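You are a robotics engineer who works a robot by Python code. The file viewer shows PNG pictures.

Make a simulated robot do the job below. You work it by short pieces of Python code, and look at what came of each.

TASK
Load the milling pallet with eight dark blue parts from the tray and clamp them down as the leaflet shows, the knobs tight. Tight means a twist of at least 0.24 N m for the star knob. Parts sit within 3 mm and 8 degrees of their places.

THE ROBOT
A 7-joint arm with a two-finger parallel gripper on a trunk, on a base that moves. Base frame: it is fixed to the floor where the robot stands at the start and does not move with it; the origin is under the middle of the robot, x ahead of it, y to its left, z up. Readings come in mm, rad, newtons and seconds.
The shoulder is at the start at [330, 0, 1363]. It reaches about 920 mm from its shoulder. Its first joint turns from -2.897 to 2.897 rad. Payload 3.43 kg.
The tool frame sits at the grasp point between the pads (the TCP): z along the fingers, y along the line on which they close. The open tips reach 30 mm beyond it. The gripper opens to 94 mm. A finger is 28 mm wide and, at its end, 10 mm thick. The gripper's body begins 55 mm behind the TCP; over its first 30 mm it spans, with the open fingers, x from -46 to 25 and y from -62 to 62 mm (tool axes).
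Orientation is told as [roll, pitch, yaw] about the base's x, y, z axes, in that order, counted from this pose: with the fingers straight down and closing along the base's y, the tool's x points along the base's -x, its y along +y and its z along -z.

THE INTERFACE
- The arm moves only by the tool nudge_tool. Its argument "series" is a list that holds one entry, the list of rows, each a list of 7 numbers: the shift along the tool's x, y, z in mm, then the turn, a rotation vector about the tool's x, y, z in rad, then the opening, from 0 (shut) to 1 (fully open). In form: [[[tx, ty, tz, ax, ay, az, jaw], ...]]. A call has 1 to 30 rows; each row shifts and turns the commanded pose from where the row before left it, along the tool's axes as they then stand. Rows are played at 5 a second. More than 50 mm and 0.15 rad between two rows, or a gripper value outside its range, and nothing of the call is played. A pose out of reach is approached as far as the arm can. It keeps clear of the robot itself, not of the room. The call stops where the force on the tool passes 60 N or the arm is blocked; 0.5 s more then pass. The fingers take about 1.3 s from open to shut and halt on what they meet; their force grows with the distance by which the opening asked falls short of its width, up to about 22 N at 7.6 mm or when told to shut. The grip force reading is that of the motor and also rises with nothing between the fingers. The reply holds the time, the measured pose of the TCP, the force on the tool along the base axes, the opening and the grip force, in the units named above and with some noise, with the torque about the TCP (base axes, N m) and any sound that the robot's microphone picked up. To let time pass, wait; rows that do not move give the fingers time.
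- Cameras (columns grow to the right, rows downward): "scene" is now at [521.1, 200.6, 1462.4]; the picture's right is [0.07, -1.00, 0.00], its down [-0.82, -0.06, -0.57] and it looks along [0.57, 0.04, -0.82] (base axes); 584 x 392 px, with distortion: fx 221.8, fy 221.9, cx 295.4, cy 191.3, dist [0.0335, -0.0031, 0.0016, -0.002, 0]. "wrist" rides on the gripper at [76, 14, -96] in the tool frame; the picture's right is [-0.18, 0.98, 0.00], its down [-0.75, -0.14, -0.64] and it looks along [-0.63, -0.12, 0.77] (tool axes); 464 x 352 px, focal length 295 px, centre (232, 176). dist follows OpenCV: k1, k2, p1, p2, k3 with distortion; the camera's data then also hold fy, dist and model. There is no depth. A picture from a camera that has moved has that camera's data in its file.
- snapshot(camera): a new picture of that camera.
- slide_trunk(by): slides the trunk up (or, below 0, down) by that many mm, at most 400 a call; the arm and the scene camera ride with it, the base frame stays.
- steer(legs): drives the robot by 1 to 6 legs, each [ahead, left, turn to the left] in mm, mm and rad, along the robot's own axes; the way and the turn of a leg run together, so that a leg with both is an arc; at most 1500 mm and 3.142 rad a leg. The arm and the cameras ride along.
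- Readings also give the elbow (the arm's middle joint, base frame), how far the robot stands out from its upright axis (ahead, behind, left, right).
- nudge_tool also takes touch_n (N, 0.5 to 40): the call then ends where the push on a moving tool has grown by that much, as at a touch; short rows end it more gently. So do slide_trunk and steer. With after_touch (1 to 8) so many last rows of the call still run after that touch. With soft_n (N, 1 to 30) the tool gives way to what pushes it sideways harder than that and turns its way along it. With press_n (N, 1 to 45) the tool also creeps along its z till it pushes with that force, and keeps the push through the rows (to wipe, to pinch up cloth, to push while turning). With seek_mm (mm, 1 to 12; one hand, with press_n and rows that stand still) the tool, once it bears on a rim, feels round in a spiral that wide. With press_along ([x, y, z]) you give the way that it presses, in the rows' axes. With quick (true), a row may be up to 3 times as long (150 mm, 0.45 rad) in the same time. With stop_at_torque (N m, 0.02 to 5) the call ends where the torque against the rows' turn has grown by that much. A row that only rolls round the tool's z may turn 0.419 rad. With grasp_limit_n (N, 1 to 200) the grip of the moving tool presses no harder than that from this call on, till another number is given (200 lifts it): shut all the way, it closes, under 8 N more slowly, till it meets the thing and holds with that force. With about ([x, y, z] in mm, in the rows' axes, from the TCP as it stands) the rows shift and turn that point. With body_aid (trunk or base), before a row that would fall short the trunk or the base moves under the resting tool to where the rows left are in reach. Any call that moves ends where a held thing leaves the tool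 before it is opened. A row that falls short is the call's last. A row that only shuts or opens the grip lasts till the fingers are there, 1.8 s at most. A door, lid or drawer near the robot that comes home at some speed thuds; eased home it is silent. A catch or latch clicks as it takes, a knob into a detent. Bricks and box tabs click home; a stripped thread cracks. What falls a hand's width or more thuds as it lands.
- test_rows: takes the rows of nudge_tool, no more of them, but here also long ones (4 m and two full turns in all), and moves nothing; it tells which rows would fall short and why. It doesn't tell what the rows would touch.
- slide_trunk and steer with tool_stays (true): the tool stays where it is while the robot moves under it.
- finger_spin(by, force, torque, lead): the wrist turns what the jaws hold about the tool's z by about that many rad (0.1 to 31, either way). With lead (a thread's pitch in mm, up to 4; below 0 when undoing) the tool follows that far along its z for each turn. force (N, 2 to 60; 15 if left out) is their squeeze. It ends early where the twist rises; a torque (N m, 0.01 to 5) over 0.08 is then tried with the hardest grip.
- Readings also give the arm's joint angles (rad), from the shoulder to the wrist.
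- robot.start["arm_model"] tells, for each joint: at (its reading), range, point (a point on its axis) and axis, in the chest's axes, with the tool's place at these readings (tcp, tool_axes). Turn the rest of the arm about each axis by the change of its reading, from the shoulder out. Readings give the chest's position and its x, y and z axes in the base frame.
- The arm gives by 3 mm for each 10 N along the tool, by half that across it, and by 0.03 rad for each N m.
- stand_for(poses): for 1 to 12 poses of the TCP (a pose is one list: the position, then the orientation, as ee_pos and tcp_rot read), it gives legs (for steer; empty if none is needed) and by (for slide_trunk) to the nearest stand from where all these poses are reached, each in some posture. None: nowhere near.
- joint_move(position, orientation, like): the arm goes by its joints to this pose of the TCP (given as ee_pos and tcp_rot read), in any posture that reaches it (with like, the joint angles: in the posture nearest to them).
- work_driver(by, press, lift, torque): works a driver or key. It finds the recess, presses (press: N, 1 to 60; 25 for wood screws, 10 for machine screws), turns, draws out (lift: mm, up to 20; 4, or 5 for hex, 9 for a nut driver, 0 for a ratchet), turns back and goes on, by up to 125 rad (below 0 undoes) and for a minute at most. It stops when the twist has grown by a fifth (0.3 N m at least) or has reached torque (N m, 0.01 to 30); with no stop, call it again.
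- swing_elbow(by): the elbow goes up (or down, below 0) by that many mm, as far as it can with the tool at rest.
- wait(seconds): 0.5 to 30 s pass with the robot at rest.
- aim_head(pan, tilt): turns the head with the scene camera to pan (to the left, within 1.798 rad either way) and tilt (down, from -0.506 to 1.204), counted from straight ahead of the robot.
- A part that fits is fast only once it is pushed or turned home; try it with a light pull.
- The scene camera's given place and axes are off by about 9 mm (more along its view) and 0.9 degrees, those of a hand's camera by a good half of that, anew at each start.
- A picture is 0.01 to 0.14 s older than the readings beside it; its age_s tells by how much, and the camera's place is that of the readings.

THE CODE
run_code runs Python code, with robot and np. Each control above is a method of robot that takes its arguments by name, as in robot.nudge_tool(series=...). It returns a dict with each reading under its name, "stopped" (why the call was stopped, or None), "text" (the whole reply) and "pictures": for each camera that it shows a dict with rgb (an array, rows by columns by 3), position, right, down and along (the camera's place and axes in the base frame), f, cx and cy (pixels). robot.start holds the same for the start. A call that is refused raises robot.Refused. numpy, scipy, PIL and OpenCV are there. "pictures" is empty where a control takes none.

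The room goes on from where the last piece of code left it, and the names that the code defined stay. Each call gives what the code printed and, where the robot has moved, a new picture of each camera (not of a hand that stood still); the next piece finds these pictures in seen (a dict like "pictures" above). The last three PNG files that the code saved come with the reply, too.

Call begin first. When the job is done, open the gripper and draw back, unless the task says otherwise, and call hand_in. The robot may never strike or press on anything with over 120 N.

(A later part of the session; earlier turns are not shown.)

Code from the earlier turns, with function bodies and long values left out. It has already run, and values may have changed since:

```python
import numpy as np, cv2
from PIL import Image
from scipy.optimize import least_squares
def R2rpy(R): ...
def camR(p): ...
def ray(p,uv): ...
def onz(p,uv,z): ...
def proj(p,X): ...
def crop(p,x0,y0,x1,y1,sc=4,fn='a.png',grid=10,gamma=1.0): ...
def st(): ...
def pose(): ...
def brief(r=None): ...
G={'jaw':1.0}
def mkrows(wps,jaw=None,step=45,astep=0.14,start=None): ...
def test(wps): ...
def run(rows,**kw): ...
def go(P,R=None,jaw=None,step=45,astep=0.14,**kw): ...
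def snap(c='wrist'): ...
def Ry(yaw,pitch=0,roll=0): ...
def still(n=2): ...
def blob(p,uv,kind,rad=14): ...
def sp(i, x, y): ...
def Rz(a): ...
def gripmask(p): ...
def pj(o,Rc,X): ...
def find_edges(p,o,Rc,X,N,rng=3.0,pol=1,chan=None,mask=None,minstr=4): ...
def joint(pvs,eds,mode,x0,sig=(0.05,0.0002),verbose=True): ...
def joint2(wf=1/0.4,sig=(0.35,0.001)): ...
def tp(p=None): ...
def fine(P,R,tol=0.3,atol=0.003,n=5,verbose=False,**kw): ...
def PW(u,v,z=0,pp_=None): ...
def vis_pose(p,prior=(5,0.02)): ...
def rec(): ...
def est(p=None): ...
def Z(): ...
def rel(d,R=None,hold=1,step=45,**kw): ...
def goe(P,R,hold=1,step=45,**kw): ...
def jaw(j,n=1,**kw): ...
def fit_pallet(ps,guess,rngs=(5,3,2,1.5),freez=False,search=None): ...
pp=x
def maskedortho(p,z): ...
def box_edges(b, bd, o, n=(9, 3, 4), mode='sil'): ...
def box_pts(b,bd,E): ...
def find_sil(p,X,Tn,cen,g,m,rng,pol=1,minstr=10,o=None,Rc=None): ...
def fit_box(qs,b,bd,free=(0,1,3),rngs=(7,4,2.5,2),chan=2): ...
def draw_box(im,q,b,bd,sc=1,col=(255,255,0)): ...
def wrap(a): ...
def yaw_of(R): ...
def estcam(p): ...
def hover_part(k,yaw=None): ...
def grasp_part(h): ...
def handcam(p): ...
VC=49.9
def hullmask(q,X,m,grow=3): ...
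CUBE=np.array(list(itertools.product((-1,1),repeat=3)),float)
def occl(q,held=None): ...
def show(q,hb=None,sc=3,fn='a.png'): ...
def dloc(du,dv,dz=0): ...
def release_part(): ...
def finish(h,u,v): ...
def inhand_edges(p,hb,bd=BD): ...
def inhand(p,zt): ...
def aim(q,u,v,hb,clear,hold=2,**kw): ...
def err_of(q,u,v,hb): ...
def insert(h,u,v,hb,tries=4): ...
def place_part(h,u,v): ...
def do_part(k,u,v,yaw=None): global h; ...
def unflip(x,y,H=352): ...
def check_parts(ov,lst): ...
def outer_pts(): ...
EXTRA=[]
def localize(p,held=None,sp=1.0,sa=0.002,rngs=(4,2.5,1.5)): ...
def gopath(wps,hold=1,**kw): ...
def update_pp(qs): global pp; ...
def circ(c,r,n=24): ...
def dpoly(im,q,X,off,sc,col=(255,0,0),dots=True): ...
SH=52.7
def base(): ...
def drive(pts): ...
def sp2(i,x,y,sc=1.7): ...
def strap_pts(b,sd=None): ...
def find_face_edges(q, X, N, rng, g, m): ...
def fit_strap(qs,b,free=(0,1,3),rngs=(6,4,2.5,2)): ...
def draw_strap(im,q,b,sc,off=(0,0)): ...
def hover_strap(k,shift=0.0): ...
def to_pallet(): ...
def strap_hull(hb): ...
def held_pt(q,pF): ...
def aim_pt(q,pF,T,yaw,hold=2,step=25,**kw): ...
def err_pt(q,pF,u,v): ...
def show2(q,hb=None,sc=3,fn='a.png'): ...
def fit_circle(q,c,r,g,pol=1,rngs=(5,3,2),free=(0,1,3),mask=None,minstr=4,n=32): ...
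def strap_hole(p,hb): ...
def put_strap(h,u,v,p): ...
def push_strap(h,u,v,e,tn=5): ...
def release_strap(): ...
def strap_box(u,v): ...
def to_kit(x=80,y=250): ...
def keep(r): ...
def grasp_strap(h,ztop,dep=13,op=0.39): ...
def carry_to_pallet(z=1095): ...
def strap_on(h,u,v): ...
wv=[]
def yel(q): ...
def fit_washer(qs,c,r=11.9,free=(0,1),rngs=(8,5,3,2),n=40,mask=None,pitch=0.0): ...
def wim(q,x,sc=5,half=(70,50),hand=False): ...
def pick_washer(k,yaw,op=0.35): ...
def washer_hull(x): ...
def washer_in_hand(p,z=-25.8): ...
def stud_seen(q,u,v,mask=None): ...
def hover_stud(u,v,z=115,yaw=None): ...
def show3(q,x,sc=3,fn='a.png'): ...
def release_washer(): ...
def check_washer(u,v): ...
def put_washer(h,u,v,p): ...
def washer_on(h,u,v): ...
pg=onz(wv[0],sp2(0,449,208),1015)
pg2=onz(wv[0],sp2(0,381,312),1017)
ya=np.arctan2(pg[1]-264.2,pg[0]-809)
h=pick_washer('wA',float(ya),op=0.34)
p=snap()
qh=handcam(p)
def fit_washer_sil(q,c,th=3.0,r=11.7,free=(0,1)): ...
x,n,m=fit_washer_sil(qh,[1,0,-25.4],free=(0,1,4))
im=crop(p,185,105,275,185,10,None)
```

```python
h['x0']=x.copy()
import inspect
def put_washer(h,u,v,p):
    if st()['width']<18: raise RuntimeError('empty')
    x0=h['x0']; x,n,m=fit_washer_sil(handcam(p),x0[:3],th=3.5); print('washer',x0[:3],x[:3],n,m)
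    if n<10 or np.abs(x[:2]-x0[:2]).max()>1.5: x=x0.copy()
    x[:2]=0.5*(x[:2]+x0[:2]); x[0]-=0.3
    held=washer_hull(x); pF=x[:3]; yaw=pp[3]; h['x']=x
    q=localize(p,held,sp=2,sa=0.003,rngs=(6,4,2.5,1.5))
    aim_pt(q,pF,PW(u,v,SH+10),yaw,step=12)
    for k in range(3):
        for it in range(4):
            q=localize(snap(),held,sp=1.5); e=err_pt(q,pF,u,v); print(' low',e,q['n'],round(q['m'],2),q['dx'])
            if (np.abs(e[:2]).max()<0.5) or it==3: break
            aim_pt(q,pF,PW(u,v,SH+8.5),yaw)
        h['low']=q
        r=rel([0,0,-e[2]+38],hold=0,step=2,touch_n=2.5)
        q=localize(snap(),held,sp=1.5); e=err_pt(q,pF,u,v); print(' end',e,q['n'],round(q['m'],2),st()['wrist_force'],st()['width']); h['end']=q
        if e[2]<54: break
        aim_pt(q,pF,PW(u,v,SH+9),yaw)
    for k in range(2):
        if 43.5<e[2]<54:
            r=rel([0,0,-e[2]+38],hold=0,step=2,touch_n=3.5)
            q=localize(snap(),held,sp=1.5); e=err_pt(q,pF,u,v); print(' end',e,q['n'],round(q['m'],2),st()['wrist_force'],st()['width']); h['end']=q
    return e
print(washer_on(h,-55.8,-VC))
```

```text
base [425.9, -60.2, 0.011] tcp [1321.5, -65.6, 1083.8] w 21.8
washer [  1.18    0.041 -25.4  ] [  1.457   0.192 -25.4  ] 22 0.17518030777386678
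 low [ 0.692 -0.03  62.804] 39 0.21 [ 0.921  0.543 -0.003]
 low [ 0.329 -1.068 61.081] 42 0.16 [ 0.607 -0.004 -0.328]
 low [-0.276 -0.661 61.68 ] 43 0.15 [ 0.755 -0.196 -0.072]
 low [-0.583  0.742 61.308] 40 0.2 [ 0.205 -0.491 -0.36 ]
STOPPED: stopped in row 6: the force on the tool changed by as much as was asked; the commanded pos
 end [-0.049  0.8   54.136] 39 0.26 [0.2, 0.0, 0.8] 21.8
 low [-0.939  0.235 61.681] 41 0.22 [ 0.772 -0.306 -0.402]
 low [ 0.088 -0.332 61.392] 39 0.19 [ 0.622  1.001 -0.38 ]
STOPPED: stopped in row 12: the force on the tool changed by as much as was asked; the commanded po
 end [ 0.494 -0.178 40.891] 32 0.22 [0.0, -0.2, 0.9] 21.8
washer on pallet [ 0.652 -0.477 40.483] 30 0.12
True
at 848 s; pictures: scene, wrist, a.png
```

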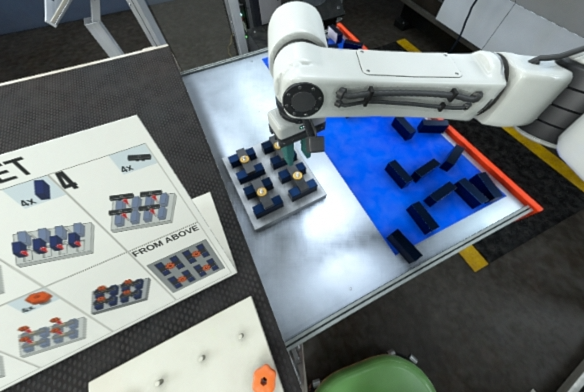

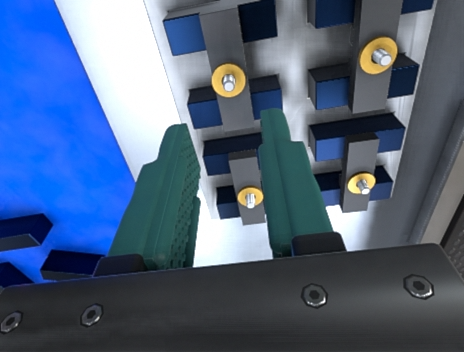

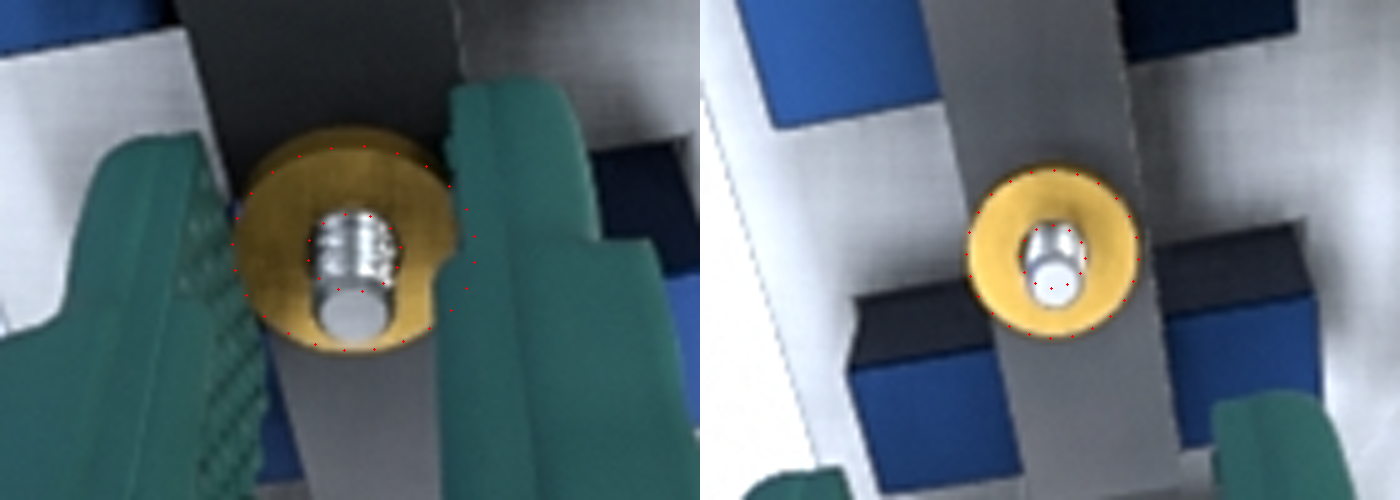

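```python
to_kit(70,280); G['jaw']=1.0
nv=[]
for P,R in [((863,401,1095),Ry(0.2)),((863,401,1095),Ry(1.2)),((850,380,1085),Ry(1.5,-0.7)),((857,196,1095),Ry(0.2))]:
    t=test([(P,R)])
    if 'every' not in t: print(t); continue
    go(P,R); still(2); brief(); nv.append(estcam(snap()))
ims=[]
for q,c in zip(nv,[(863,401,1028)]*3+[(857,196,1028)]):
    u_=proj(q,np.array(c,float)).astype(int); x0,y0=max(0,u_[0]-60),max(0,u_[1]-50); ims.append(crop(q,x0,y0,x0+120,y0+100,6,None))
Image.fromarray(np.vstack([np.hstack(ims[:2]),np.hstack(ims[2:4])])).save('a.png')
```

```text
base [59.4, 276.4, -0.001] tcp [836.8, 301.1, 1129.0] w 33.1
t 857.2 pos [861.9, 400.0, 1093.8] rot [0.004, 0.002, 0.198] F [0.3, -0.3, 0.3] T [-0.03, -0.02, -0.03] w 94.1 g 0.0 q [0.628, 1.346, -1.58, 2.037, 1.367, -1.662, 1.199] elb [703.9, 95.1, 1276.7]
t 859.8 pos [863.6, 402.0, 1097.0] rot [0.0, 0.002, 1.204] F [-0.1, -0.4, 0.0] T [-0.01, 0.0, 0.03] w 94.1 g 0.1 q [0.616, 1.417, -1.616, 2.03, 1.414, -1.602, 0.208] elb [711.7, 95.8, 1298.0]
t 862.8 pos [848.7, 380.3, 1084.7] rot [-0.008, -0.695, 1.503] F [-0.3, 0.3, 0.5] T [0.03, 0.03, 0.01] w 94.1 g 0.1 q [1.03, 1.096, -1.562, 2.142, 1.461, -1.192, -0.464] elb [590.1, 12.9, 1192.0]
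t 866.0 pos [858.2, 197.6, 1094.3] rot [0.005, 0.005, 0.204] F [-1.4, 0.3, -0.6] T [-0.02, 0.0, 0.02] w 94.1 g 0.0 q [1.075, 1.353, -1.592, 2.08, 1.375, -1.66, 0.796] elb [594.9, -21.5, 1277.2]
at 866 s; pictures: scene, wrist, a.png
```

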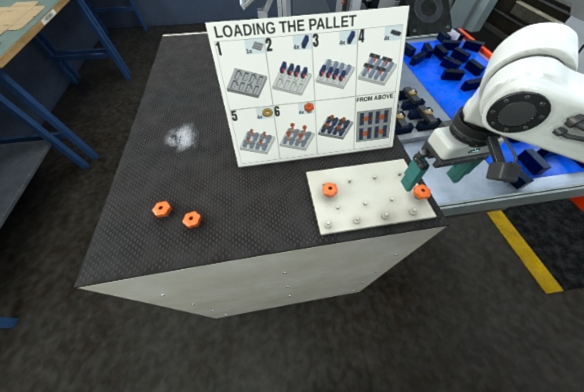

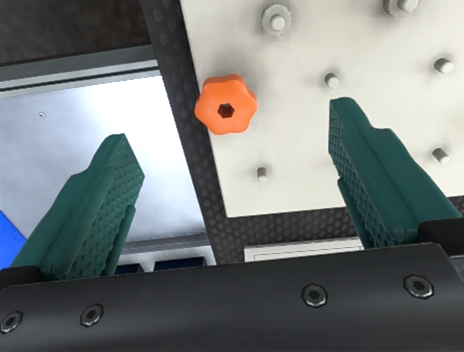

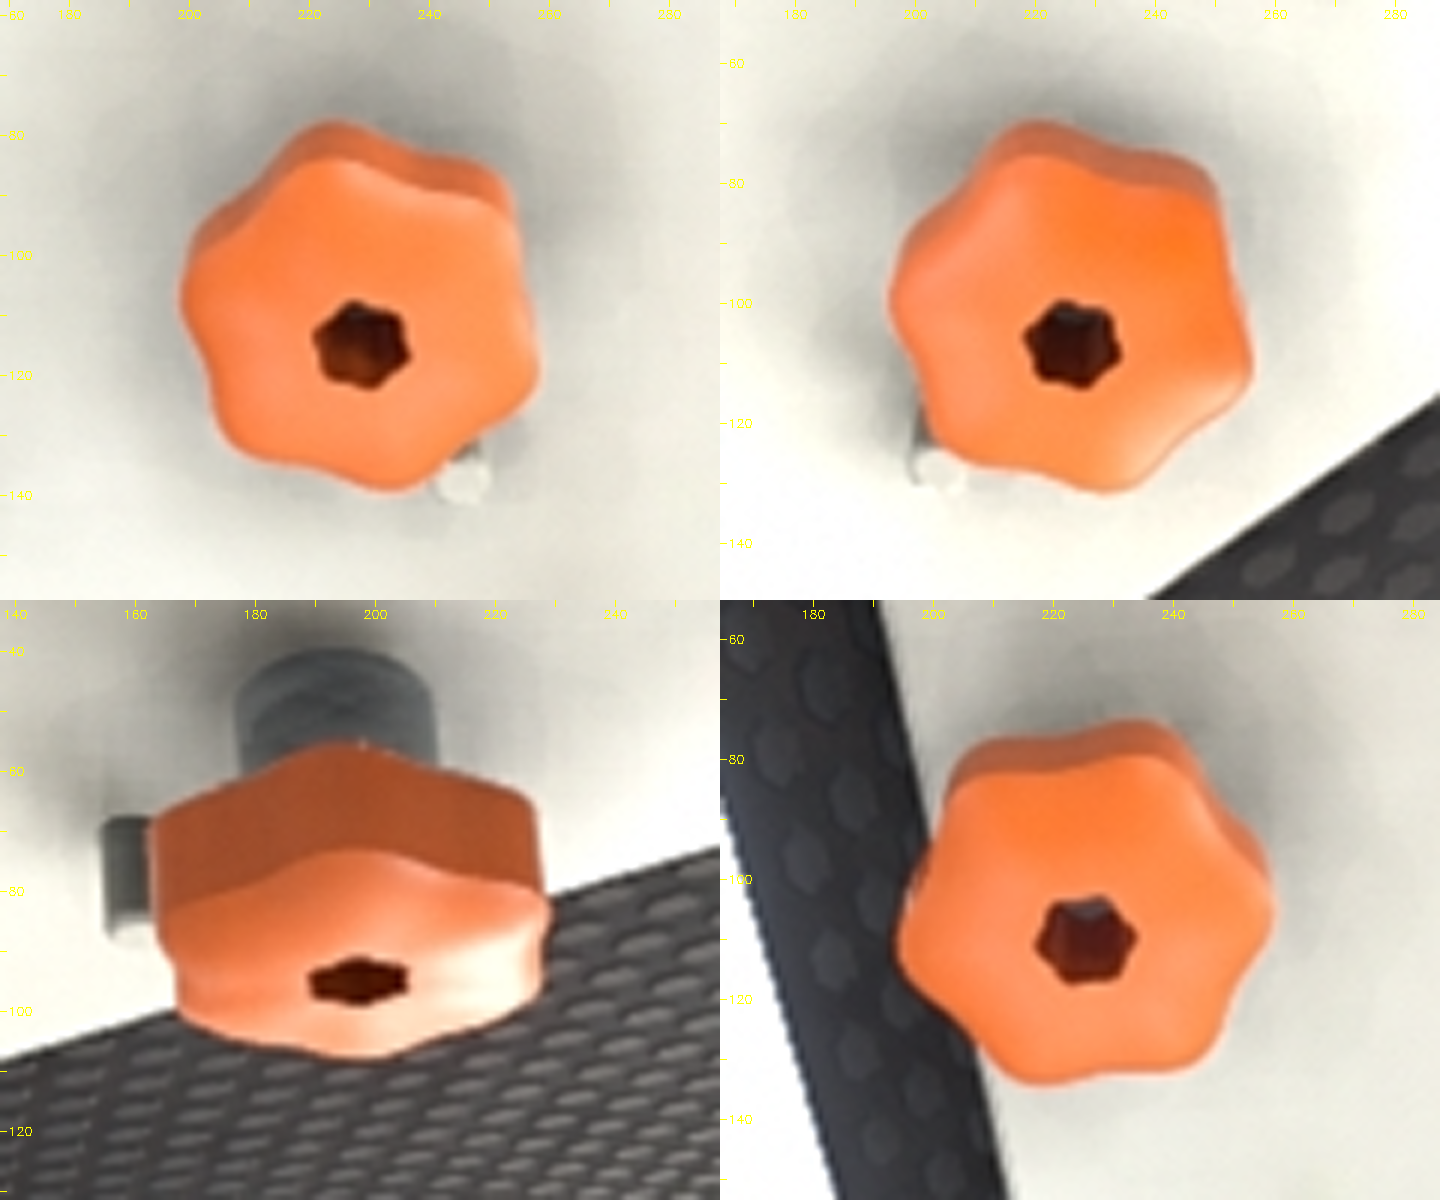

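```python
def orange(q):
    im=q['rgb'].astype(float); return np.clip(im[...,0]-im[...,2],0,100)*2
KD=np.array([16.9,1.1,1.5,13.0])  # r0, lobe, top rim drop, bottom rim drop
def knob_pts(x,o,n=60,near=None):
    a=np.linspace(0,2*np.pi,n,endpoint=False); r=x[4]+x[5]*np.cos(6*(a-x[3])); dr=-6*x[5]*np.sin(6*(a-x[3]))
    e1=np.c_[np.cos(a),np.sin(a),0*a]; e2=np.c_[-np.sin(a),np.cos(a),0*a]; N=r[:,None]*e1-dr[:,None]*e2; N/=np.linalg.norm(N,axis=1)[:,None]
    X=x[:3]+r[:,None]*e1
    if near is None: d=o-X; near=(d*N).sum(1)/np.linalg.norm(d,axis=1)
    X[:,2]-=np.where(near>0,x[7],x[6]); return X,N,near
def hole_px(q,uv,rad=14):
    c=blob(q,np.array(uv),'hex',rad); return c
def fit_knob(qs,c,ph=None,free=(0,1,3),rngs=(5,3,2),kd=None,usehole=True):
    kd=KD if kd is None else kd; best=None; free=list(free)
    hp=[hole_px(q,proj(q,np.array(c[:3],float)),int(9*295/np.linalg.norm(q['position']-c[:3])+4)) for q in qs]
    c=np.array(c[:3],float)
    if hp[0] is not None: c=onz(qs[0],hp[0],c[2])
    for p0 in ([ph] if ph is not None else np.arange(0,np.pi/3,np.pi/12)):
        x=np.r_[c,p0,kd]
        for rg in rngs:
            D=[]
            for q in qs:
                X,N,near=knob_pts(x,q['position']); I,U,Nn=find_edges(q,q['position'],camR(q),X,N,rg,pol=-1,chan=orange(q),minstr=15)
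                k=np.abs(near[I])>0.08; D.append((q,near,I[k],U[k],Nn[k]))
            def f(y):
                z=x.copy(); z[free]=y
                r_=[((pj(q['position'],camR(q),knob_pts(z,None,near=near)[0][I])-U)*Nn).sum(1) for q,near,I,U,Nn in D]
                if usehole: r_+=[np.tile(proj(q,z[:3])-h_,5) for q,h_ in zip(qs,hp) if h_ is not None]
                return np.concatenate(r_)
            so=least_squares(f,x[free],loss='cauchy',f_scale=0.5,x_scale='jac'); x[free]=so.x
        sc=so.cost/len(so.fun)
        if best is None or sc<best[0]: best=(sc,x.copy(),len(so.fun),np.median(np.abs(so.fun)))
    x=best[1]; x[3]=x[3]%(np.pi/3); return x,best[2],best[3]
def kim(q,x,sc=5,hand=False,half=(70,55)):
    qq=handcam(q) if hand else q
    c=proj(qq,x[:3]).astype(int); x0,y0=max(0,c[0]-half[0]),max(0,c[1]-half[1]-5); im=crop(qq,x0,y0,x0+2*half[0],y0+2*half[1],sc,None,grid=0)
    dpoly(im,qq,knob_pts(x,qq['position'])[0],[x0,y0],sc,(0,0,255)); dpoly(im,qq,x[None,:3],[x0,y0],sc,(0,255,0)); return im
x,n,m=fit_knob(nv[:3],[863,401,1036.5]); print(x,n,m)
x,n,m=fit_knob(nv[:3],x,x[3],free=range(8)); print(x,n,m); K1=x
x2,n,m=fit_knob(nv[3:],[857,196,x[2]],kd=x[4:]); print(x2,n,m)
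hub=onz(nv[2],(193.5,39.5),1008.5); print('hub foot',hub,np.linalg.norm(hub[:2]-x[:2]))
Image.fromarray(np.vstack([np.hstack([kim(nv[0],x),kim(nv[1],x)]),np.hstack([kim(nv[2],x),kim(nv[3],x2)])])).save('a.png')
```

```text
[ 863.954  400.908 1036.5      0.241   16.9      1.1      1.5     13.   ] 186 0.6506231212224531
[ 863.963  400.864 1034.839    0.246   16.773    0.974    0.759   11.218] 185 0.2394623697335422
[ 857.172  195.917 1034.839    0.688   16.773    0.974    0.759   11.218] 65 0.20339640391773603
hub foot [ 861.16   392.542 1008.5  ] 8.781722533013308
at 866 s; pictures: a.png
```

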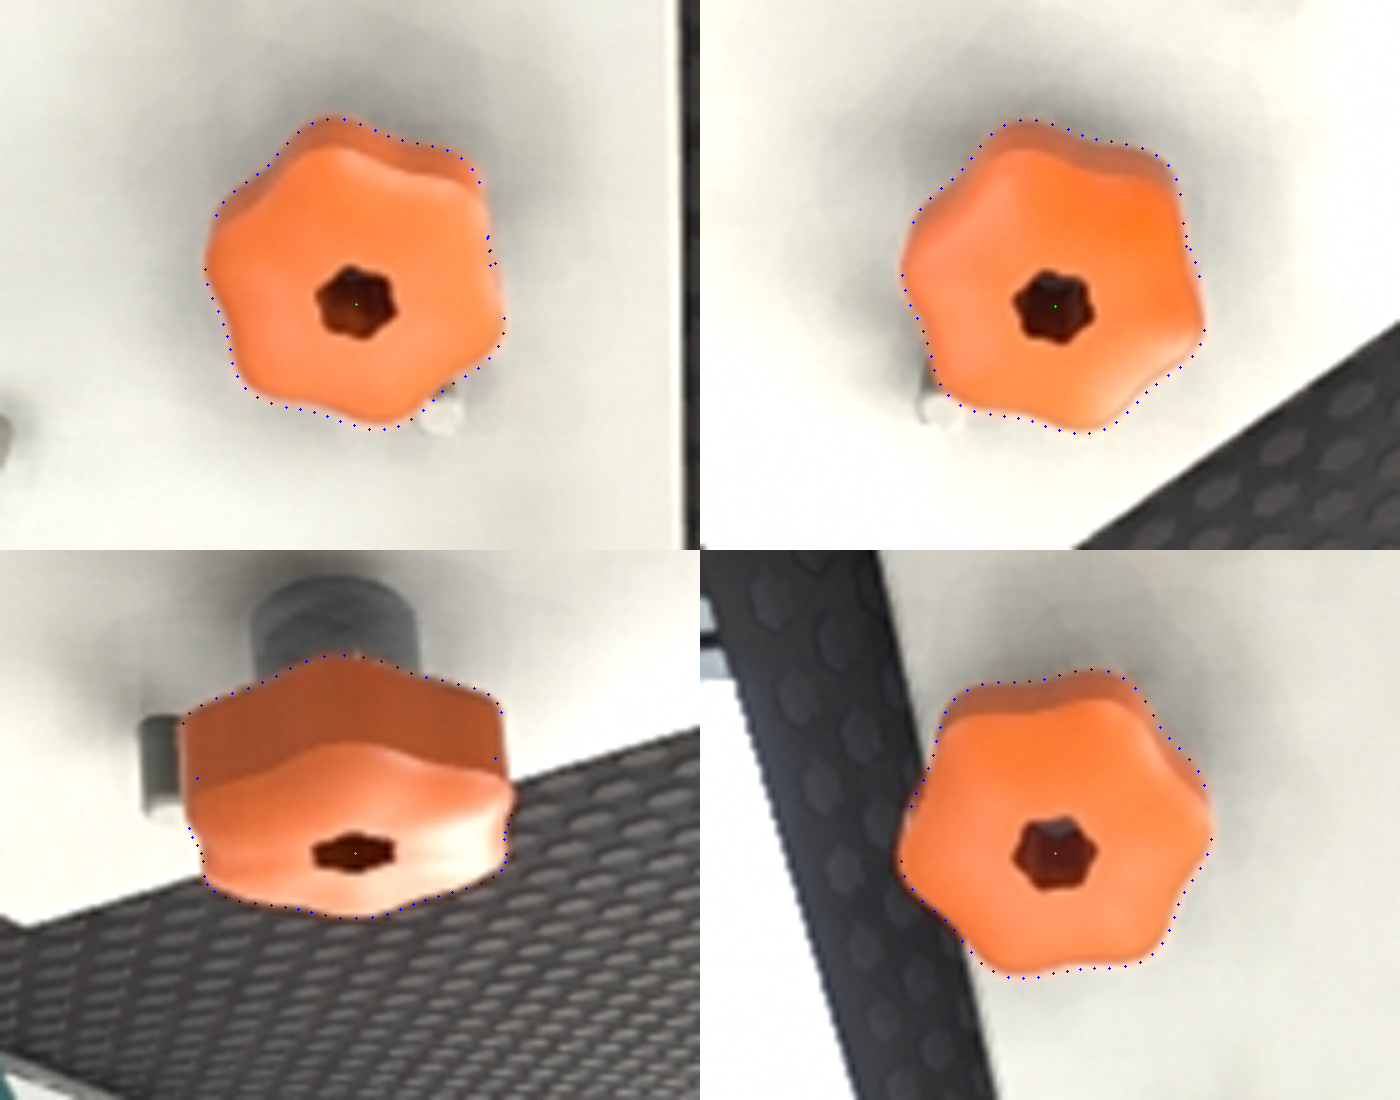

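```python
KD=K1[4:].copy(); KH=26.5; KDEP=14.0
def pick_knob(c,yaw0,op=0.46):
    c=np.array(c,float); G['jaw']=0.7; P,_=est(); h={}
    gopath([((P[0],P[1],max(P[2],1095)),yaw_of(pose()[1])),((c[0],c[1],1095),yaw0),((c[0],c[1],c[2]+50),yaw0)],hold=2)
    q=estcam(snap()); x,n,m=fit_knob([q],c); yaw=yaw0+wrap(6*(x[3]-yaw0))/6; print('hover',x[:4],n,round(m,2),'yaw',yaw)
    if n<30 or m>0.7: raise RuntimeError('poor fit')
    G['jaw']=op; run(mkrows([((x[0],x[1],c[2]+34),Ry(yaw))],start=(q['P'],q['R']),step=15)+[Z()]*3)
    for it in range(3):
        q=estcam(snap()); x,n,m=fit_knob([q],x,x[3]); d=x[:2]-q['P'][:2]; yaw=yaw+wrap(6*(x[3]-yaw))/6; print('second',x[:4],d,round(yaw-yaw_of(q['R']),3),n,round(m,2))
        if np.abs(d).max()>4: raise RuntimeError('off')
        if it==0:
            r=rel([d[0],d[1],c[2]-KDEP+30-q['P'][2]],hold=0,step=4,touch_n=3)
            if r.get('stopped'): raise RuntimeError('touch on the way down')
            still(2)
        elif np.abs(d).max()>0.45 and it==1: rel([d[0],d[1],0],hold=2)
        else: break
    h['pre']=q; h['im']=kim(q,x); h['zt']=c[2]-q['P'][2]
    jaw(0.0); still(3); h['w']=st()['width']; print('grip',st()['width'],st()['grip_force'],st()['wrist_force'],'zt',h['zt'])
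    if not 28<h['w']<36: raise RuntimeError('odd width')
    rel([0,0,5],step=3,hold=0); keep(robot.wait(seconds=3)); rel([0,0,15],step=5,hold=0); keep(robot.wait(seconds=2)); h['held']=snap(); brief()
    x,n,m=fit_knob([handcam(h['held'])],[0,0,h['zt']],0.0); print('in hand',x[:4],n,round(m,2)); h['hx']=x; h['im2']=kim(h['held'],x,hand=True)
    xz,n,m=fit_knob([handcam(h['held'])],x,x[3],free=(0,1,2,3)); print('free z',xz[:4],n,round(m,2))
    return h
h=pick_knob([857.2,195.9,1034.8],0.688); Image.fromarray(np.hstack([h['im'],h['im2']])).save('a.png')
```

```text
hover [ 856.971  195.78  1034.8      0.691] 61 0.19 yaw 0.6908607078525073
second [ 857.191  195.711 1034.8      0.695] [-0.775  0.215] 0.009 61 0.25
second [ 856.764  195.568 1034.8      0.696] [0.006 0.161] 0.011 61 0.52
grip 30.8 21.8 [0.1, 0.1, -1.0] zt -15.614300369111106
t 880.1 pos [858.2, 195.0, 1071.7] rot [-0.003, 0.003, 0.691] F [-0.5, 0.2, 0.8] T [0.0, 0.04, -0.01] w 30.8 g 21.7 q [1.079, 1.353, -1.663, 2.072, 1.333, -1.6, 0.305] elb [595.1, -25.2, 1275.9]
in hand [  0.583  -0.179 -15.614   1.044] 45 0.45
free z [  1.995  -0.45  -18.061   0.008] 45 0.23
at 880 s; pictures: scene, wrist, a.png
```

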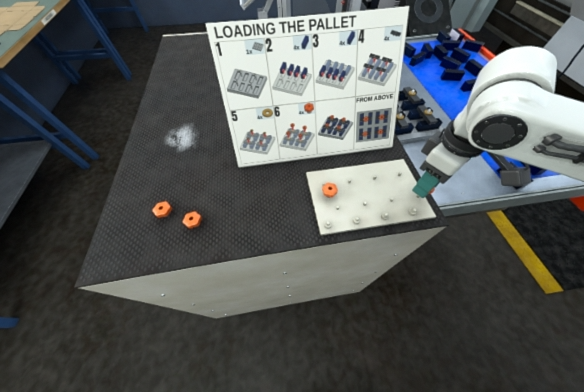

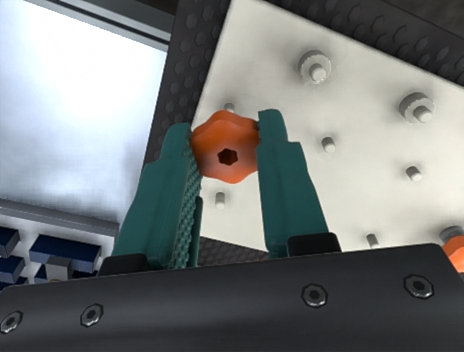

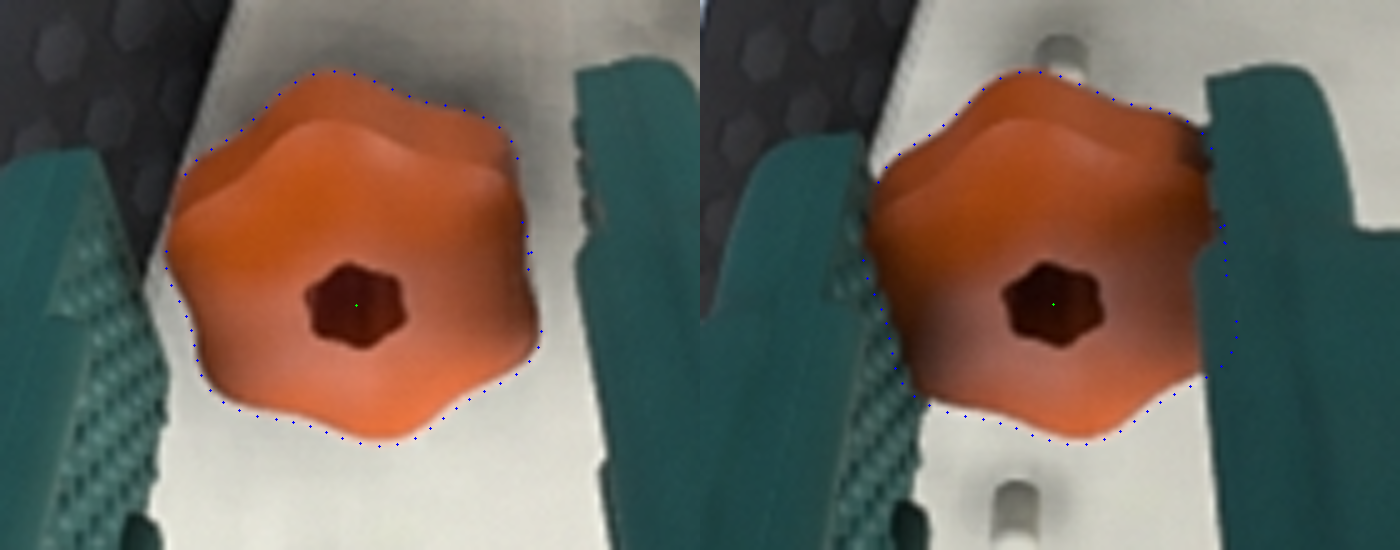

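```python
keep(robot.wait(seconds=0.5)); brief()
assert 28<st()['width']<36
def knob_hull(x): return np.array([x[:3]+np.array([a*18,b*18,(c-1)*6]) for a,b,c in CUBE]+[x[:3]+np.array([a*9,b*9,-KH]) for a,b,c in CUBE[::2]])
rel([0,0,1100-est()[0][2]],step=12); carry_to_pallet(1100)
u,v=55.8,-VC; yawK=pp[3]+np.pi/2
p=hover_stud(u,v,135,yawK); brief()
x,n,m=fit_knob([handcam(p)],h['hx'],h['hx'][3]); print(x[:4],n,m)
held=knob_hull(x); q=localize(p,held,sp=2,sa=0.003,rngs=(6,4,2.5,1.5)); pF=x[:3]-[0,0,KH]
print(err_pt(q,pF,u,v),q['n'],q['m'],q['dx'],q['da']); show2(q,None,3);
```

```text
t 880.6 pos [858.2, 195.0, 1071.7] rot [-0.003, 0.003, 0.691] F [1.3, -0.2, -0.2] T [-0.04, -0.02, 0.01] w 30.8 g 22.1 q [1.079, 1.353, -1.663, 2.072, 1.333, -1.6, 0.305] elb [595.1, -25.2, 1275.9]
base [418.5, -59.5, 0.002] tcp [1310.2, -83.8, 1099.5] w 30.8
t 895.7 pos [1326.0, 58.7, 1059.2] rot [0.0, -0.002, 1.775] F [-0.6, -0.4, -1.0] T [-0.01, 0.0, 0.02] w 30.8 g 21.8 q [0.489, 1.396, -1.634, 1.599, 1.396, -1.511, -0.651] elb [1090.5, -192.5, 1290.7]
[  0.502  -0.188 -15.614   0.007] 43 0.2149127240184334
[ 1.654  0.579 92.753] 45 0.18778476942396016 [-0.195  0.297 -0.35 ] [-0.    -0.002 -0.   ]
at 896 s; pictures: scene, wrist, a.png
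```

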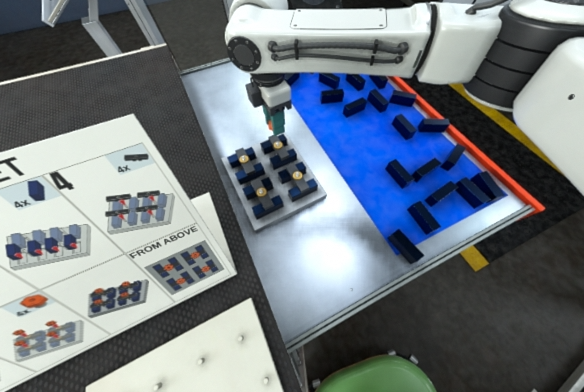

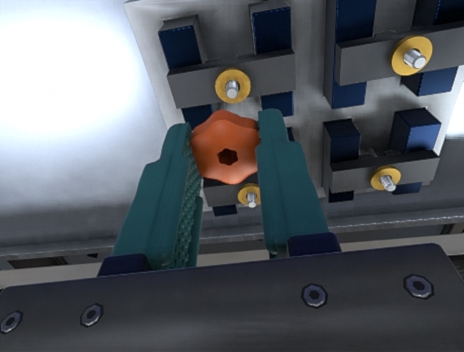

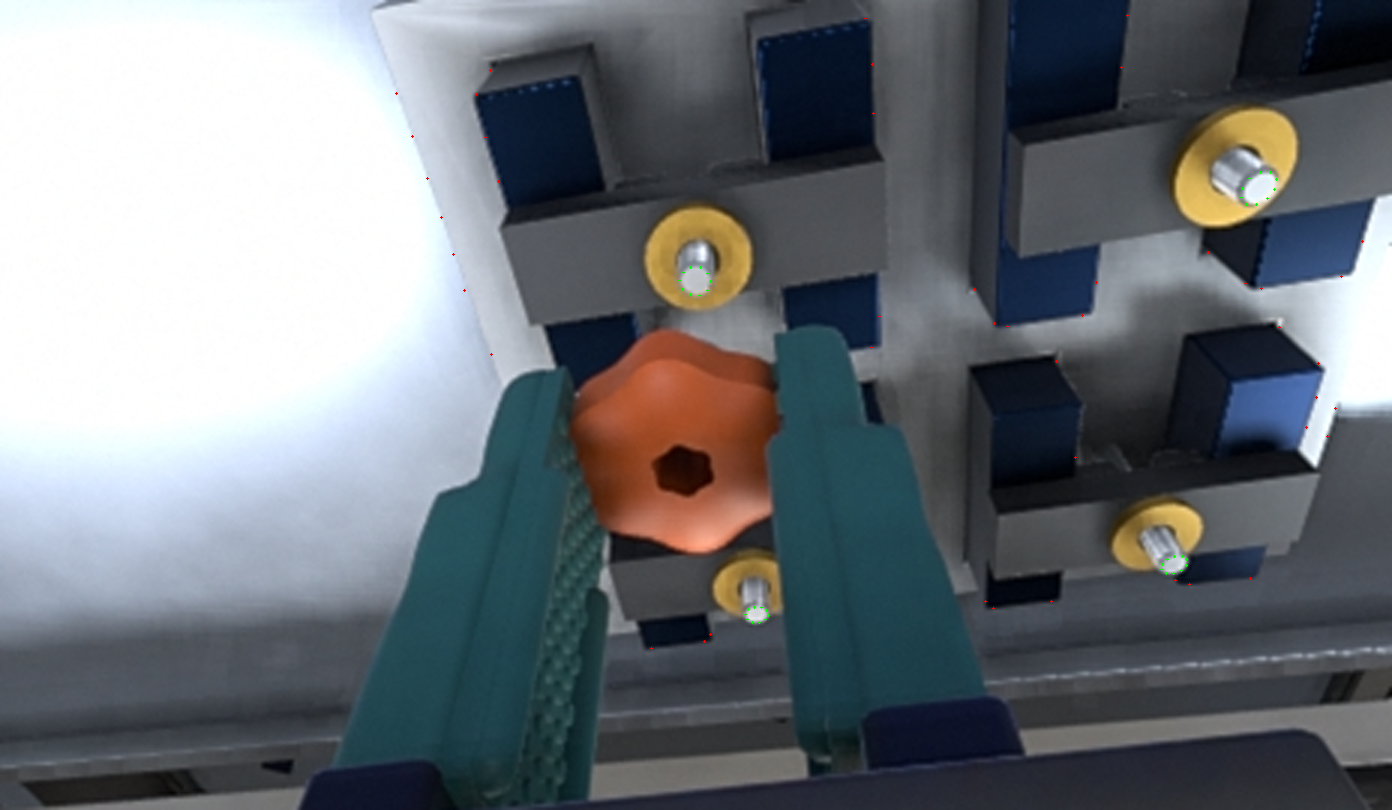

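```python
def set_knob(h,u,v,p,yaw):
    x,n,m=fit_knob([handcam(p)],h['hx'],h['hx'][3]); x[2]-=0.3; x[0]+=0.2; h['x']=x
    held=knob_hull(x); pF=x[:3]-[0,0,KH]; h['pF']=pF; h['hull']=held
    q=localize(p,held,sp=2,sa=0.003,rngs=(6,4,2.5,1.5))
    aim_pt(q,pF,PW(u,v,SH+5),yaw,step=12)
    for it in range(4):
        q=localize(snap(),held,sp=1.5); e=err_pt(q,pF,u,v); print(' low',e,q['n'],round(q['m'],2),q['dx'],R2rpy(q['R']))
        if (np.abs(e[:2]).max()<0.45) or it==3: break
        aim_pt(q,pF,PW(u,v,SH+3.5),yaw)
    r=rel([0,0,-e[2]+40],hold=0,step=1.5,touch_n=2.5)
    return knob_state(h,u,v)
def knob_state(h,u,v,tag=' now'):
    q=localize(snap(),h['hull'],sp=1.5); e=err_pt(q,h['pF'],u,v); r=st()
    print(tag,e,q['n'],round(q['m'],2),'yaw',round(yaw_of(q['R']),3),'F',r['wrist_force'],'T',r['ft_torque'],'w',r['width'],'q7',r['joint angles'][6]); h['end']=q; return e
e=set_knob(h,u,v,p,yawK); show2(h['end'],None,3);
```

```text
low [ 0.433  0.483 58.493] 40 0.27 [ 1.058 -0.622 -0.164] [-0.001 -0.001  1.776]
 low [ 0.193 -0.446 55.37 ] 39 0.2 [0.242 0.641 0.445] [0.003 0.006 1.776]
STOPPED: stopped in row 7: the force on the tool changed by as much as was asked; the commanded pos
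 now [-0.341 -0.358 49.794] 39 0.24 yaw 1.776 F [-0.4, 0.3, -1.5] T [-0.02, 0.01, 0.0] w 30.8 q7 -0.667
at 900 s; pictures: scene, wrist, a.png
```

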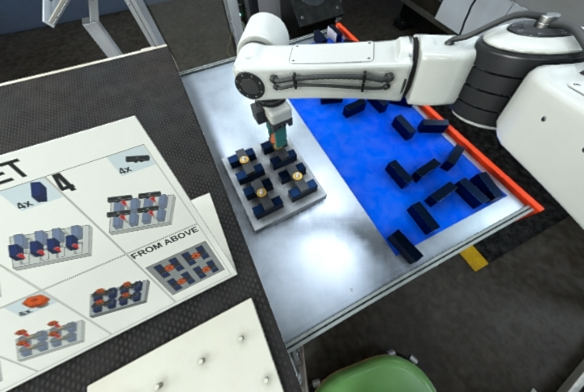

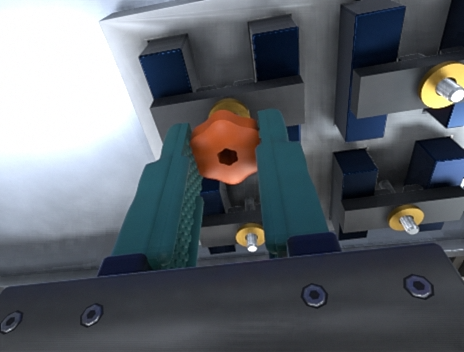

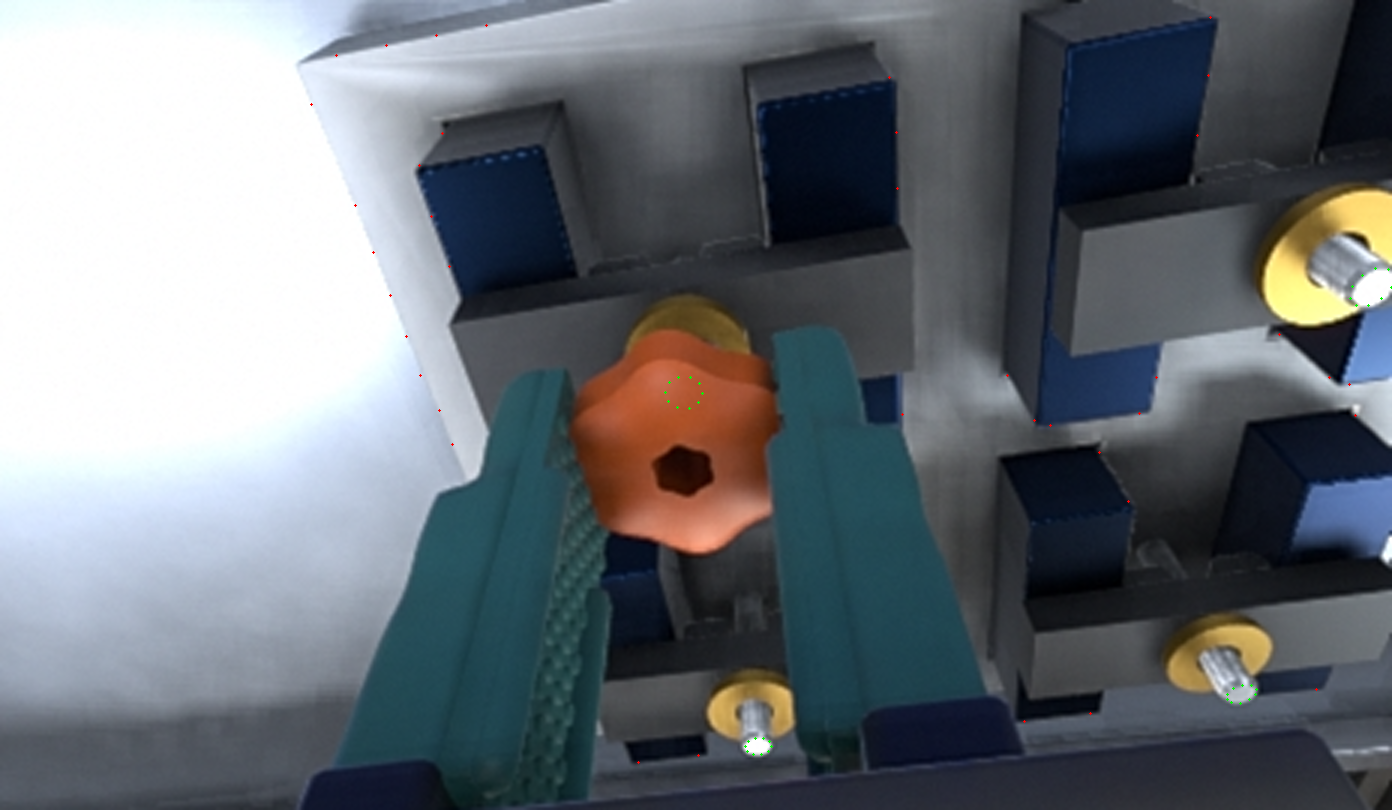

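```python
def turn(a,step=0.3,dz=0.0,hold=1,**kw):
    n=int(np.ceil(abs(a)/step)); rows=[[0,0,dz/n,0,0,a/n,G['jaw']]]*n+[Z()]*hold
    return run(rows,**kw)
r=keep(robot.nudge_tool(series=[[Z()]*6],press_n=4)); knob_state(h,u,v,'press')
r=turn(-1.5,press_n=3); knob_state(h,u,v,'back'); print(r['stands out'],r['ee_pos'],r['robot x, y, heading'])
r=turn(1.5,press_n=4); knob_state(h,u,v,'cw1')
r=turn(1.6,press_n=4); knob_state(h,u,v,'cw2'); print(r['text'])
```

```text
press [ 0.151  0.611 44.87 ] 38 0.28 yaw 1.777 F [0.8, 4.5, -0.1] T [0.13, 0.01, -0.03] w 30.7 q7 -0.668
back [-0.811  0.007 42.63 ] 46 0.19 yaw -3.022 F [1.3, 2.8, 2.6] T [0.07, -0.01, -0.46] w 34.8 q7 -2.143
[1008.0, 450.0, 334.0, 307.0] [1325.6, 57.9, 1010.0] [418.1, -59.4, 0.002]
cw1 [-0.039  0.167 42.919] 28 0.23 yaw 1.787 F [0.9, 3.0, 2.7] T [0.03, 0.02, 0.05] w 34.7 q7 -0.712
cw2 [ 0.561 -0.343 41.751] 24 0.12 yaw 0.181 F [-0.2, 1.4, 2.4] T [0.24, 0.0, 0.03] w 34.4 q7 0.801
t: 905.6
ee_pos: [1323.8, 58.2, 1009.1]
tcp_rot: [0.002, 0.003, 0.18]
wrist_force: [-0.2, 1.4, 2.4]
ft_torque: [0.24, 0.0, 0.03]
width: 34.4
grip_force: 22.3
joint angles: [0.442, 1.044, -1.353, 1.525, 1.028, -1.737, 0.801]
elbow: [1061.7, -159.1, 1180.7]
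joints allow a turn about the tool's z of: [2.443, -3.84]
trunk travel left (down, up): [-555.0, 55.0]
robot x, y, heading: [418.2, -59.4, 0.002]
stands out: [952.0, 450.0, 334.0, 307.0]
chest position: [751.9, -56.7, 1359.2]
chest axes: [[1.0, 0.0039, -0.0001], [-0.0039, 1.0, -0.0001], [0.0001, 0.0001, 1.0]]
head pan, tilt: [-0.298, 1.1]
at 906 s; pictures: scene, wrist
```

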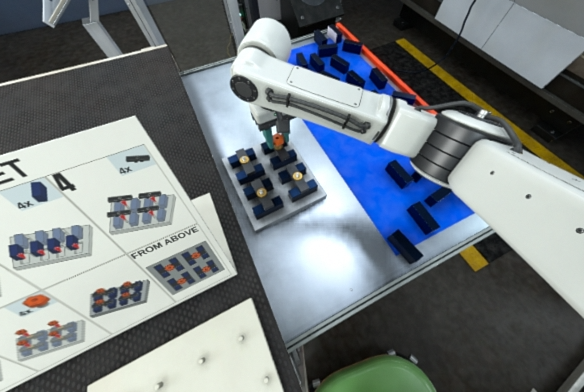

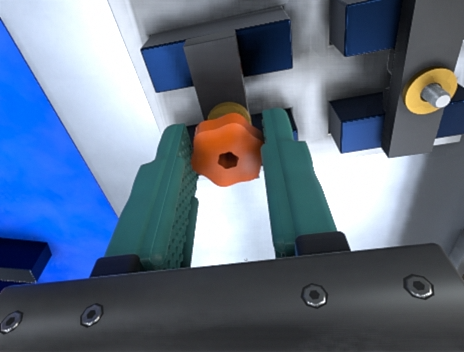

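```python
jaw(0.5); still(2)
r=keep(robot.swing_elbow(by=130)); brief()
def knob_on_stud(u,v,ztop=71,hull=True):
    p=snap(); m=np.array([PW(u+a*19,v+b*19,56+16*c) for a,b,c in CUBE]); EXTRA.append(m)
    try: q=localize(p,sp=1.5)
    finally: EXTRA.pop()
    # the hole's ray against the stud's axis gives the height
    hp=hole_px(q,proj(q,PW(u,v,ztop)),24); d=ray(q,hp); o=q['position']; A=PW(u,v,0)
    t=((A-o)[:2]@d[:2])/(d[:2]@d[:2]); X=o+t*d; loc=Rz(pp[3]).T@(X-A)
    x,n,m=fit_knob([q],X); tl=Rz(pp[3]).T@(q['P']-A)
    print('knob top',loc,'bottom',round(loc[2]-KH,2),'phase',round(x[3],3),n,round(m,2),'| tool',tl,'yaw',round(yaw_of(q['R']),3),q['n'],round(q['m'],2))
    return q,x,loc
q,x,loc=knob_on_stud(u,v); Image.fromarray(kim(q,x)).save('a.png')
```

```text
t 908.6 pos [1324.7, 57.0, 1008.6] rot [-0.004, 0.007, 0.178] F [0.2, -0.3, 0.6] T [0.02, 0.01, 0.0] w 46.7 g 0.0 q [0.456, 1.457, -1.843, 1.553, 1.459, -1.304, 0.956] elb [1098.7, -182.4, 1306.2]
knob top [-0.008 -0.033 72.123] bottom 45.62 phase 0.782 56 0.81 | tool [-0.082 -0.588 82.936] yaw 0.178 22 0.26
at 909 s; pictures: scene, wrist, a.png
```

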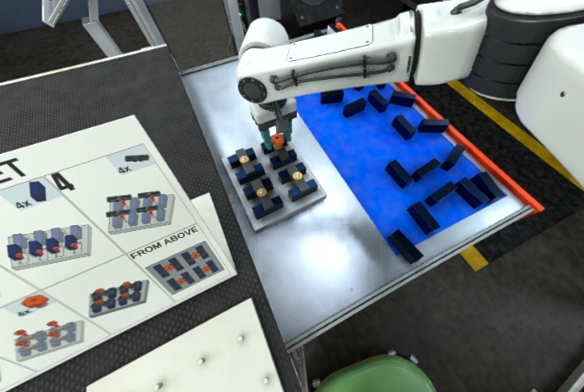

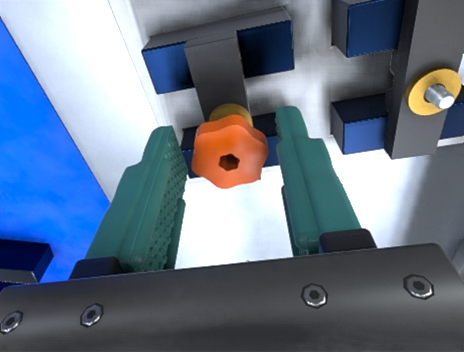

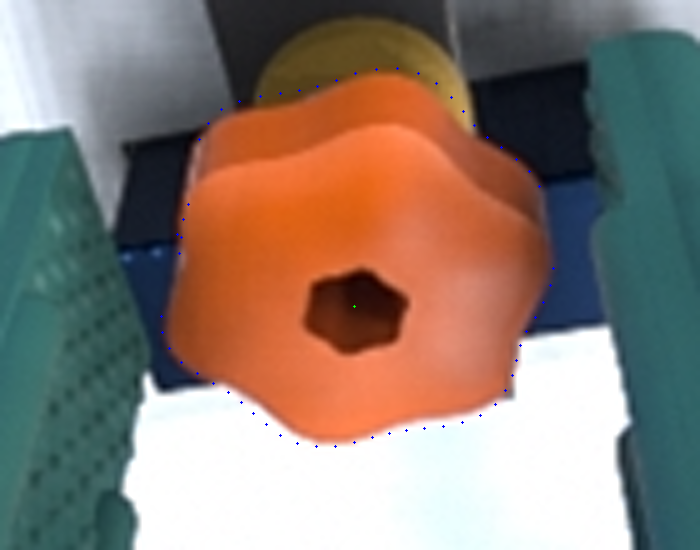

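```python
def square_up(u,v,yaw0,ztop=71,n=2):
    for it in range(n):
        q,x,loc=knob_on_stud(u,v,ztop); ztop=loc[2]
        yaw=yaw0+wrap(6*(x[3]-yaw0))/6; T=PW(u,v,ztop+30-KDEP)
        d=T-q['P']
        if np.abs(d[:2]).max()<0.5 and abs(d[2])<1.5 and abs(wrap(yaw-yaw_of(q['R'])))<0.04: break
        run(mkrows([(T,Ry(yaw))],start=(q['P'],q['R']),step=10)+[Z()]*2)
    return knob_on_stud(u,v,ztop)
q,x,loc=square_up(u,v,1.8)
r=keep(robot.finger_spin(by=6.28,lead=1.25,torque=0.32)); print(r['text'])
```

```text
knob top [ 0.002  0.01  72.101] bottom 45.6 phase 0.787 56 0.73 | tool [-0.099 -0.541 82.951] yaw 0.178 25 0.25
knob top [-0.018  0.003 71.857] bottom 45.36 phase 0.861 64 0.29 | tool [-0.687 -1.602 89.602] yaw 1.828 33 0.26
knob top [-0.156  0.01  72.157] bottom 45.66 phase 0.869 61 0.35 | tool [ 0.328 -0.05  87.68 ] yaw 1.912 33 0.25
t: 931.8
ee_pos: [1324.4, 58.2, 1010.9]
tcp_rot: [0.001, 0.003, -1.233]
wrist_force: [0.0, 0.3, -0.7]
mean force: [0.33, -0.12, -0.27]
ft_torque: [-0.03, -0.01, 0.01]
width: 47.4
grip_force: 0.1
joint angles: [0.297, 0.843, -0.99, 1.491, 0.735, -1.932, 2.042]
elbow: [1039.2, -106.8, 1125.8]
trunk travel left (down, up): [-552.0, 58.0]
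robot x, y, heading: [418.2, -59.4, 0.002]
stands out: [956.0, 450.0, 334.0, 307.0]
chest position: [752.4, -55.8, 1358.8]
chest axes: [[1.0, 0.0039, -0.0002], [-0.0039, 1.0, 0.0], [0.0002, 0.0, 1.0]]
head pan, tilt: [-0.298, 1.1]
fingers rolled: 6.283
strokes: 3
at 932 s; pictures: scene, wrist
```

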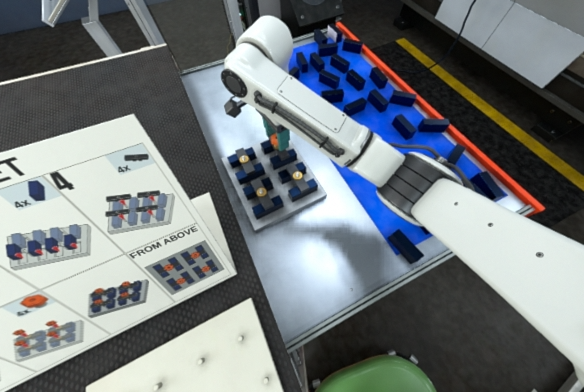

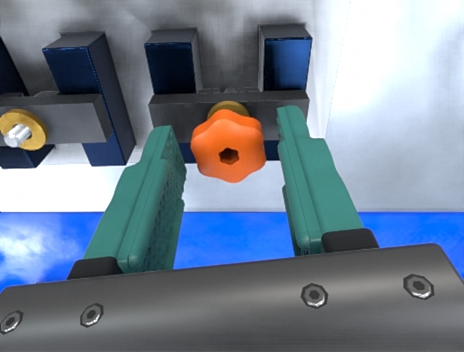

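```python
def elbow_up(z=1310):
    d=z-st()['elbow'][2]
    if d>25: keep(robot.swing_elbow(by=float(d)))
elbow_up(); brief()
q,x,loc=knob_on_stud(u,v)
turn(-3.14,step=0.35); q,x,loc=square_up(u,v,1.9); brief()
```

```text
t 933.7 pos [1324.6, 58.3, 1010.8] rot [0.001, 0.003, -1.233] F [0.5, -0.2, 0.2] T [-0.02, 0.01, 0.0] w 47.4 g 0.1 q [0.459, 1.468, -1.848, 1.562, 1.468, -1.292, 2.368] elb [1100.1, -184.6, 1308.1]
knob top [-0.512  0.032 71.145] bottom 44.64 phase 0.873 61 0.54 | tool [-0.832 -0.382 86.133] yaw -1.234 26 0.19
knob top [-0.09   0.006 70.941] bottom 44.44 phase 0.876 62 0.31 | tool [-0.239 -0.587 86.739] yaw 1.908 32 0.25
knob top [-0.049  0.002 71.038] bottom 44.54 phase 0.878 61 0.29 | tool [ 0.132  0.425 87.369] yaw 1.925 29 0.25
knob top [-0.074  0.003 70.986] bottom 44.49 phase 0.88 61 0.35 | tool [ 0.112  0.417 87.329] yaw 1.925 29 0.25
t 937.0 pos [1323.7, 58.6, 1012.2] rot [0.005, 0.002, 1.926] F [0.7, -0.6, -0.6] T [-0.01, 0.0, 0.01] w 47.4 g 0.0 q [0.44, 1.545, -1.904, 1.569, 1.548, -1.241, -0.784] elb [1103.1, -180.0, 1325.6]
at 937 s; pictures: scene, wrist
```

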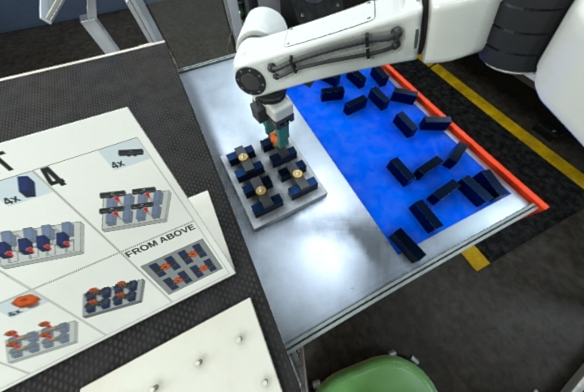

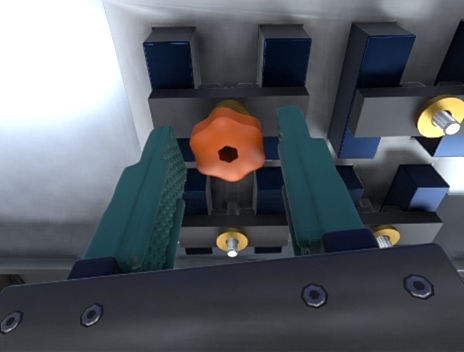

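```python
def spin(by,torque=0.33):
    r=keep(robot.finger_spin(by=by,lead=1.25,torque=torque)); L_=r['text'].split('\n')
    i=[k for k,l in enumerate(L_) if l.startswith('head pan')][0]; print(L_[i+1:], 'rot',r['tcp_rot'],'elb',r['elbow'],'T',r['ft_torque']); return r
def yaw_now():
    y=yaw_of(pose()[1]); y7=0.9-st()['joint angles'][6]
    return y+2*np.pi*np.round((y7-y)/(2*np.pi))
def back_to(y0):
    if st()['width']<42: jaw(0.5)
    G['jaw']=0.5; elbow_up(); d=yaw_now()-y0; d=np.round(d/(np.pi/3))*(np.pi/3)
    if abs(d)>0.1: turn(d,step=0.35)
r=spin(12.5); back_to(1.9); q,x,loc=square_up(u,v,1.9,69)
if not r.get('stopped'):
    r=spin(9.4); back_to(1.9); q,x,loc=knob_on_stud(u,v,68)
```

```text
['fingers rolled: 12.497', 'strokes: 5'] rot [-0.006, 0.012, -1.154] elb [1036.7, -81.5, 1104.0] T [0.03, 0.0, -0.01]
knob top [-0.1   -0.001 67.855] bottom 41.36 phase 0.96 63 0.14 | tool [-0.895 -1.329 85.739] yaw 1.989 36 0.29
knob top [-0.123 -0.005 68.037] bottom 41.54 phase 0.958 64 0.22 | tool [ 0.747  0.781 83.776] yaw 2.004 34 0.31
knob top [-0.017 -0.    67.647] bottom 41.15 phase 0.954 62 0.15 | tool [ 0.043 -1.373 84.439] yaw 2.005 39 0.27
STOPPED: the twist at the wrist rose to the torque asked for
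['fingers rolled: 2.705', 'strokes: 3', 'stopped: the twist at the wrist rose to the torque asked for'] rot [-0.005, -0.002, -0.071] elb [1088.0, -186.5, 1251.7] T [0.01, -0.03, 0.01]
knob top [-0.075 -0.004 67.228] bottom 40.73 phase 0.981 61 0.16 | tool [-0.186 -0.405 84.029] yaw 2.03 41 0.21
at 1003 s; pictures: scene, wrist
```

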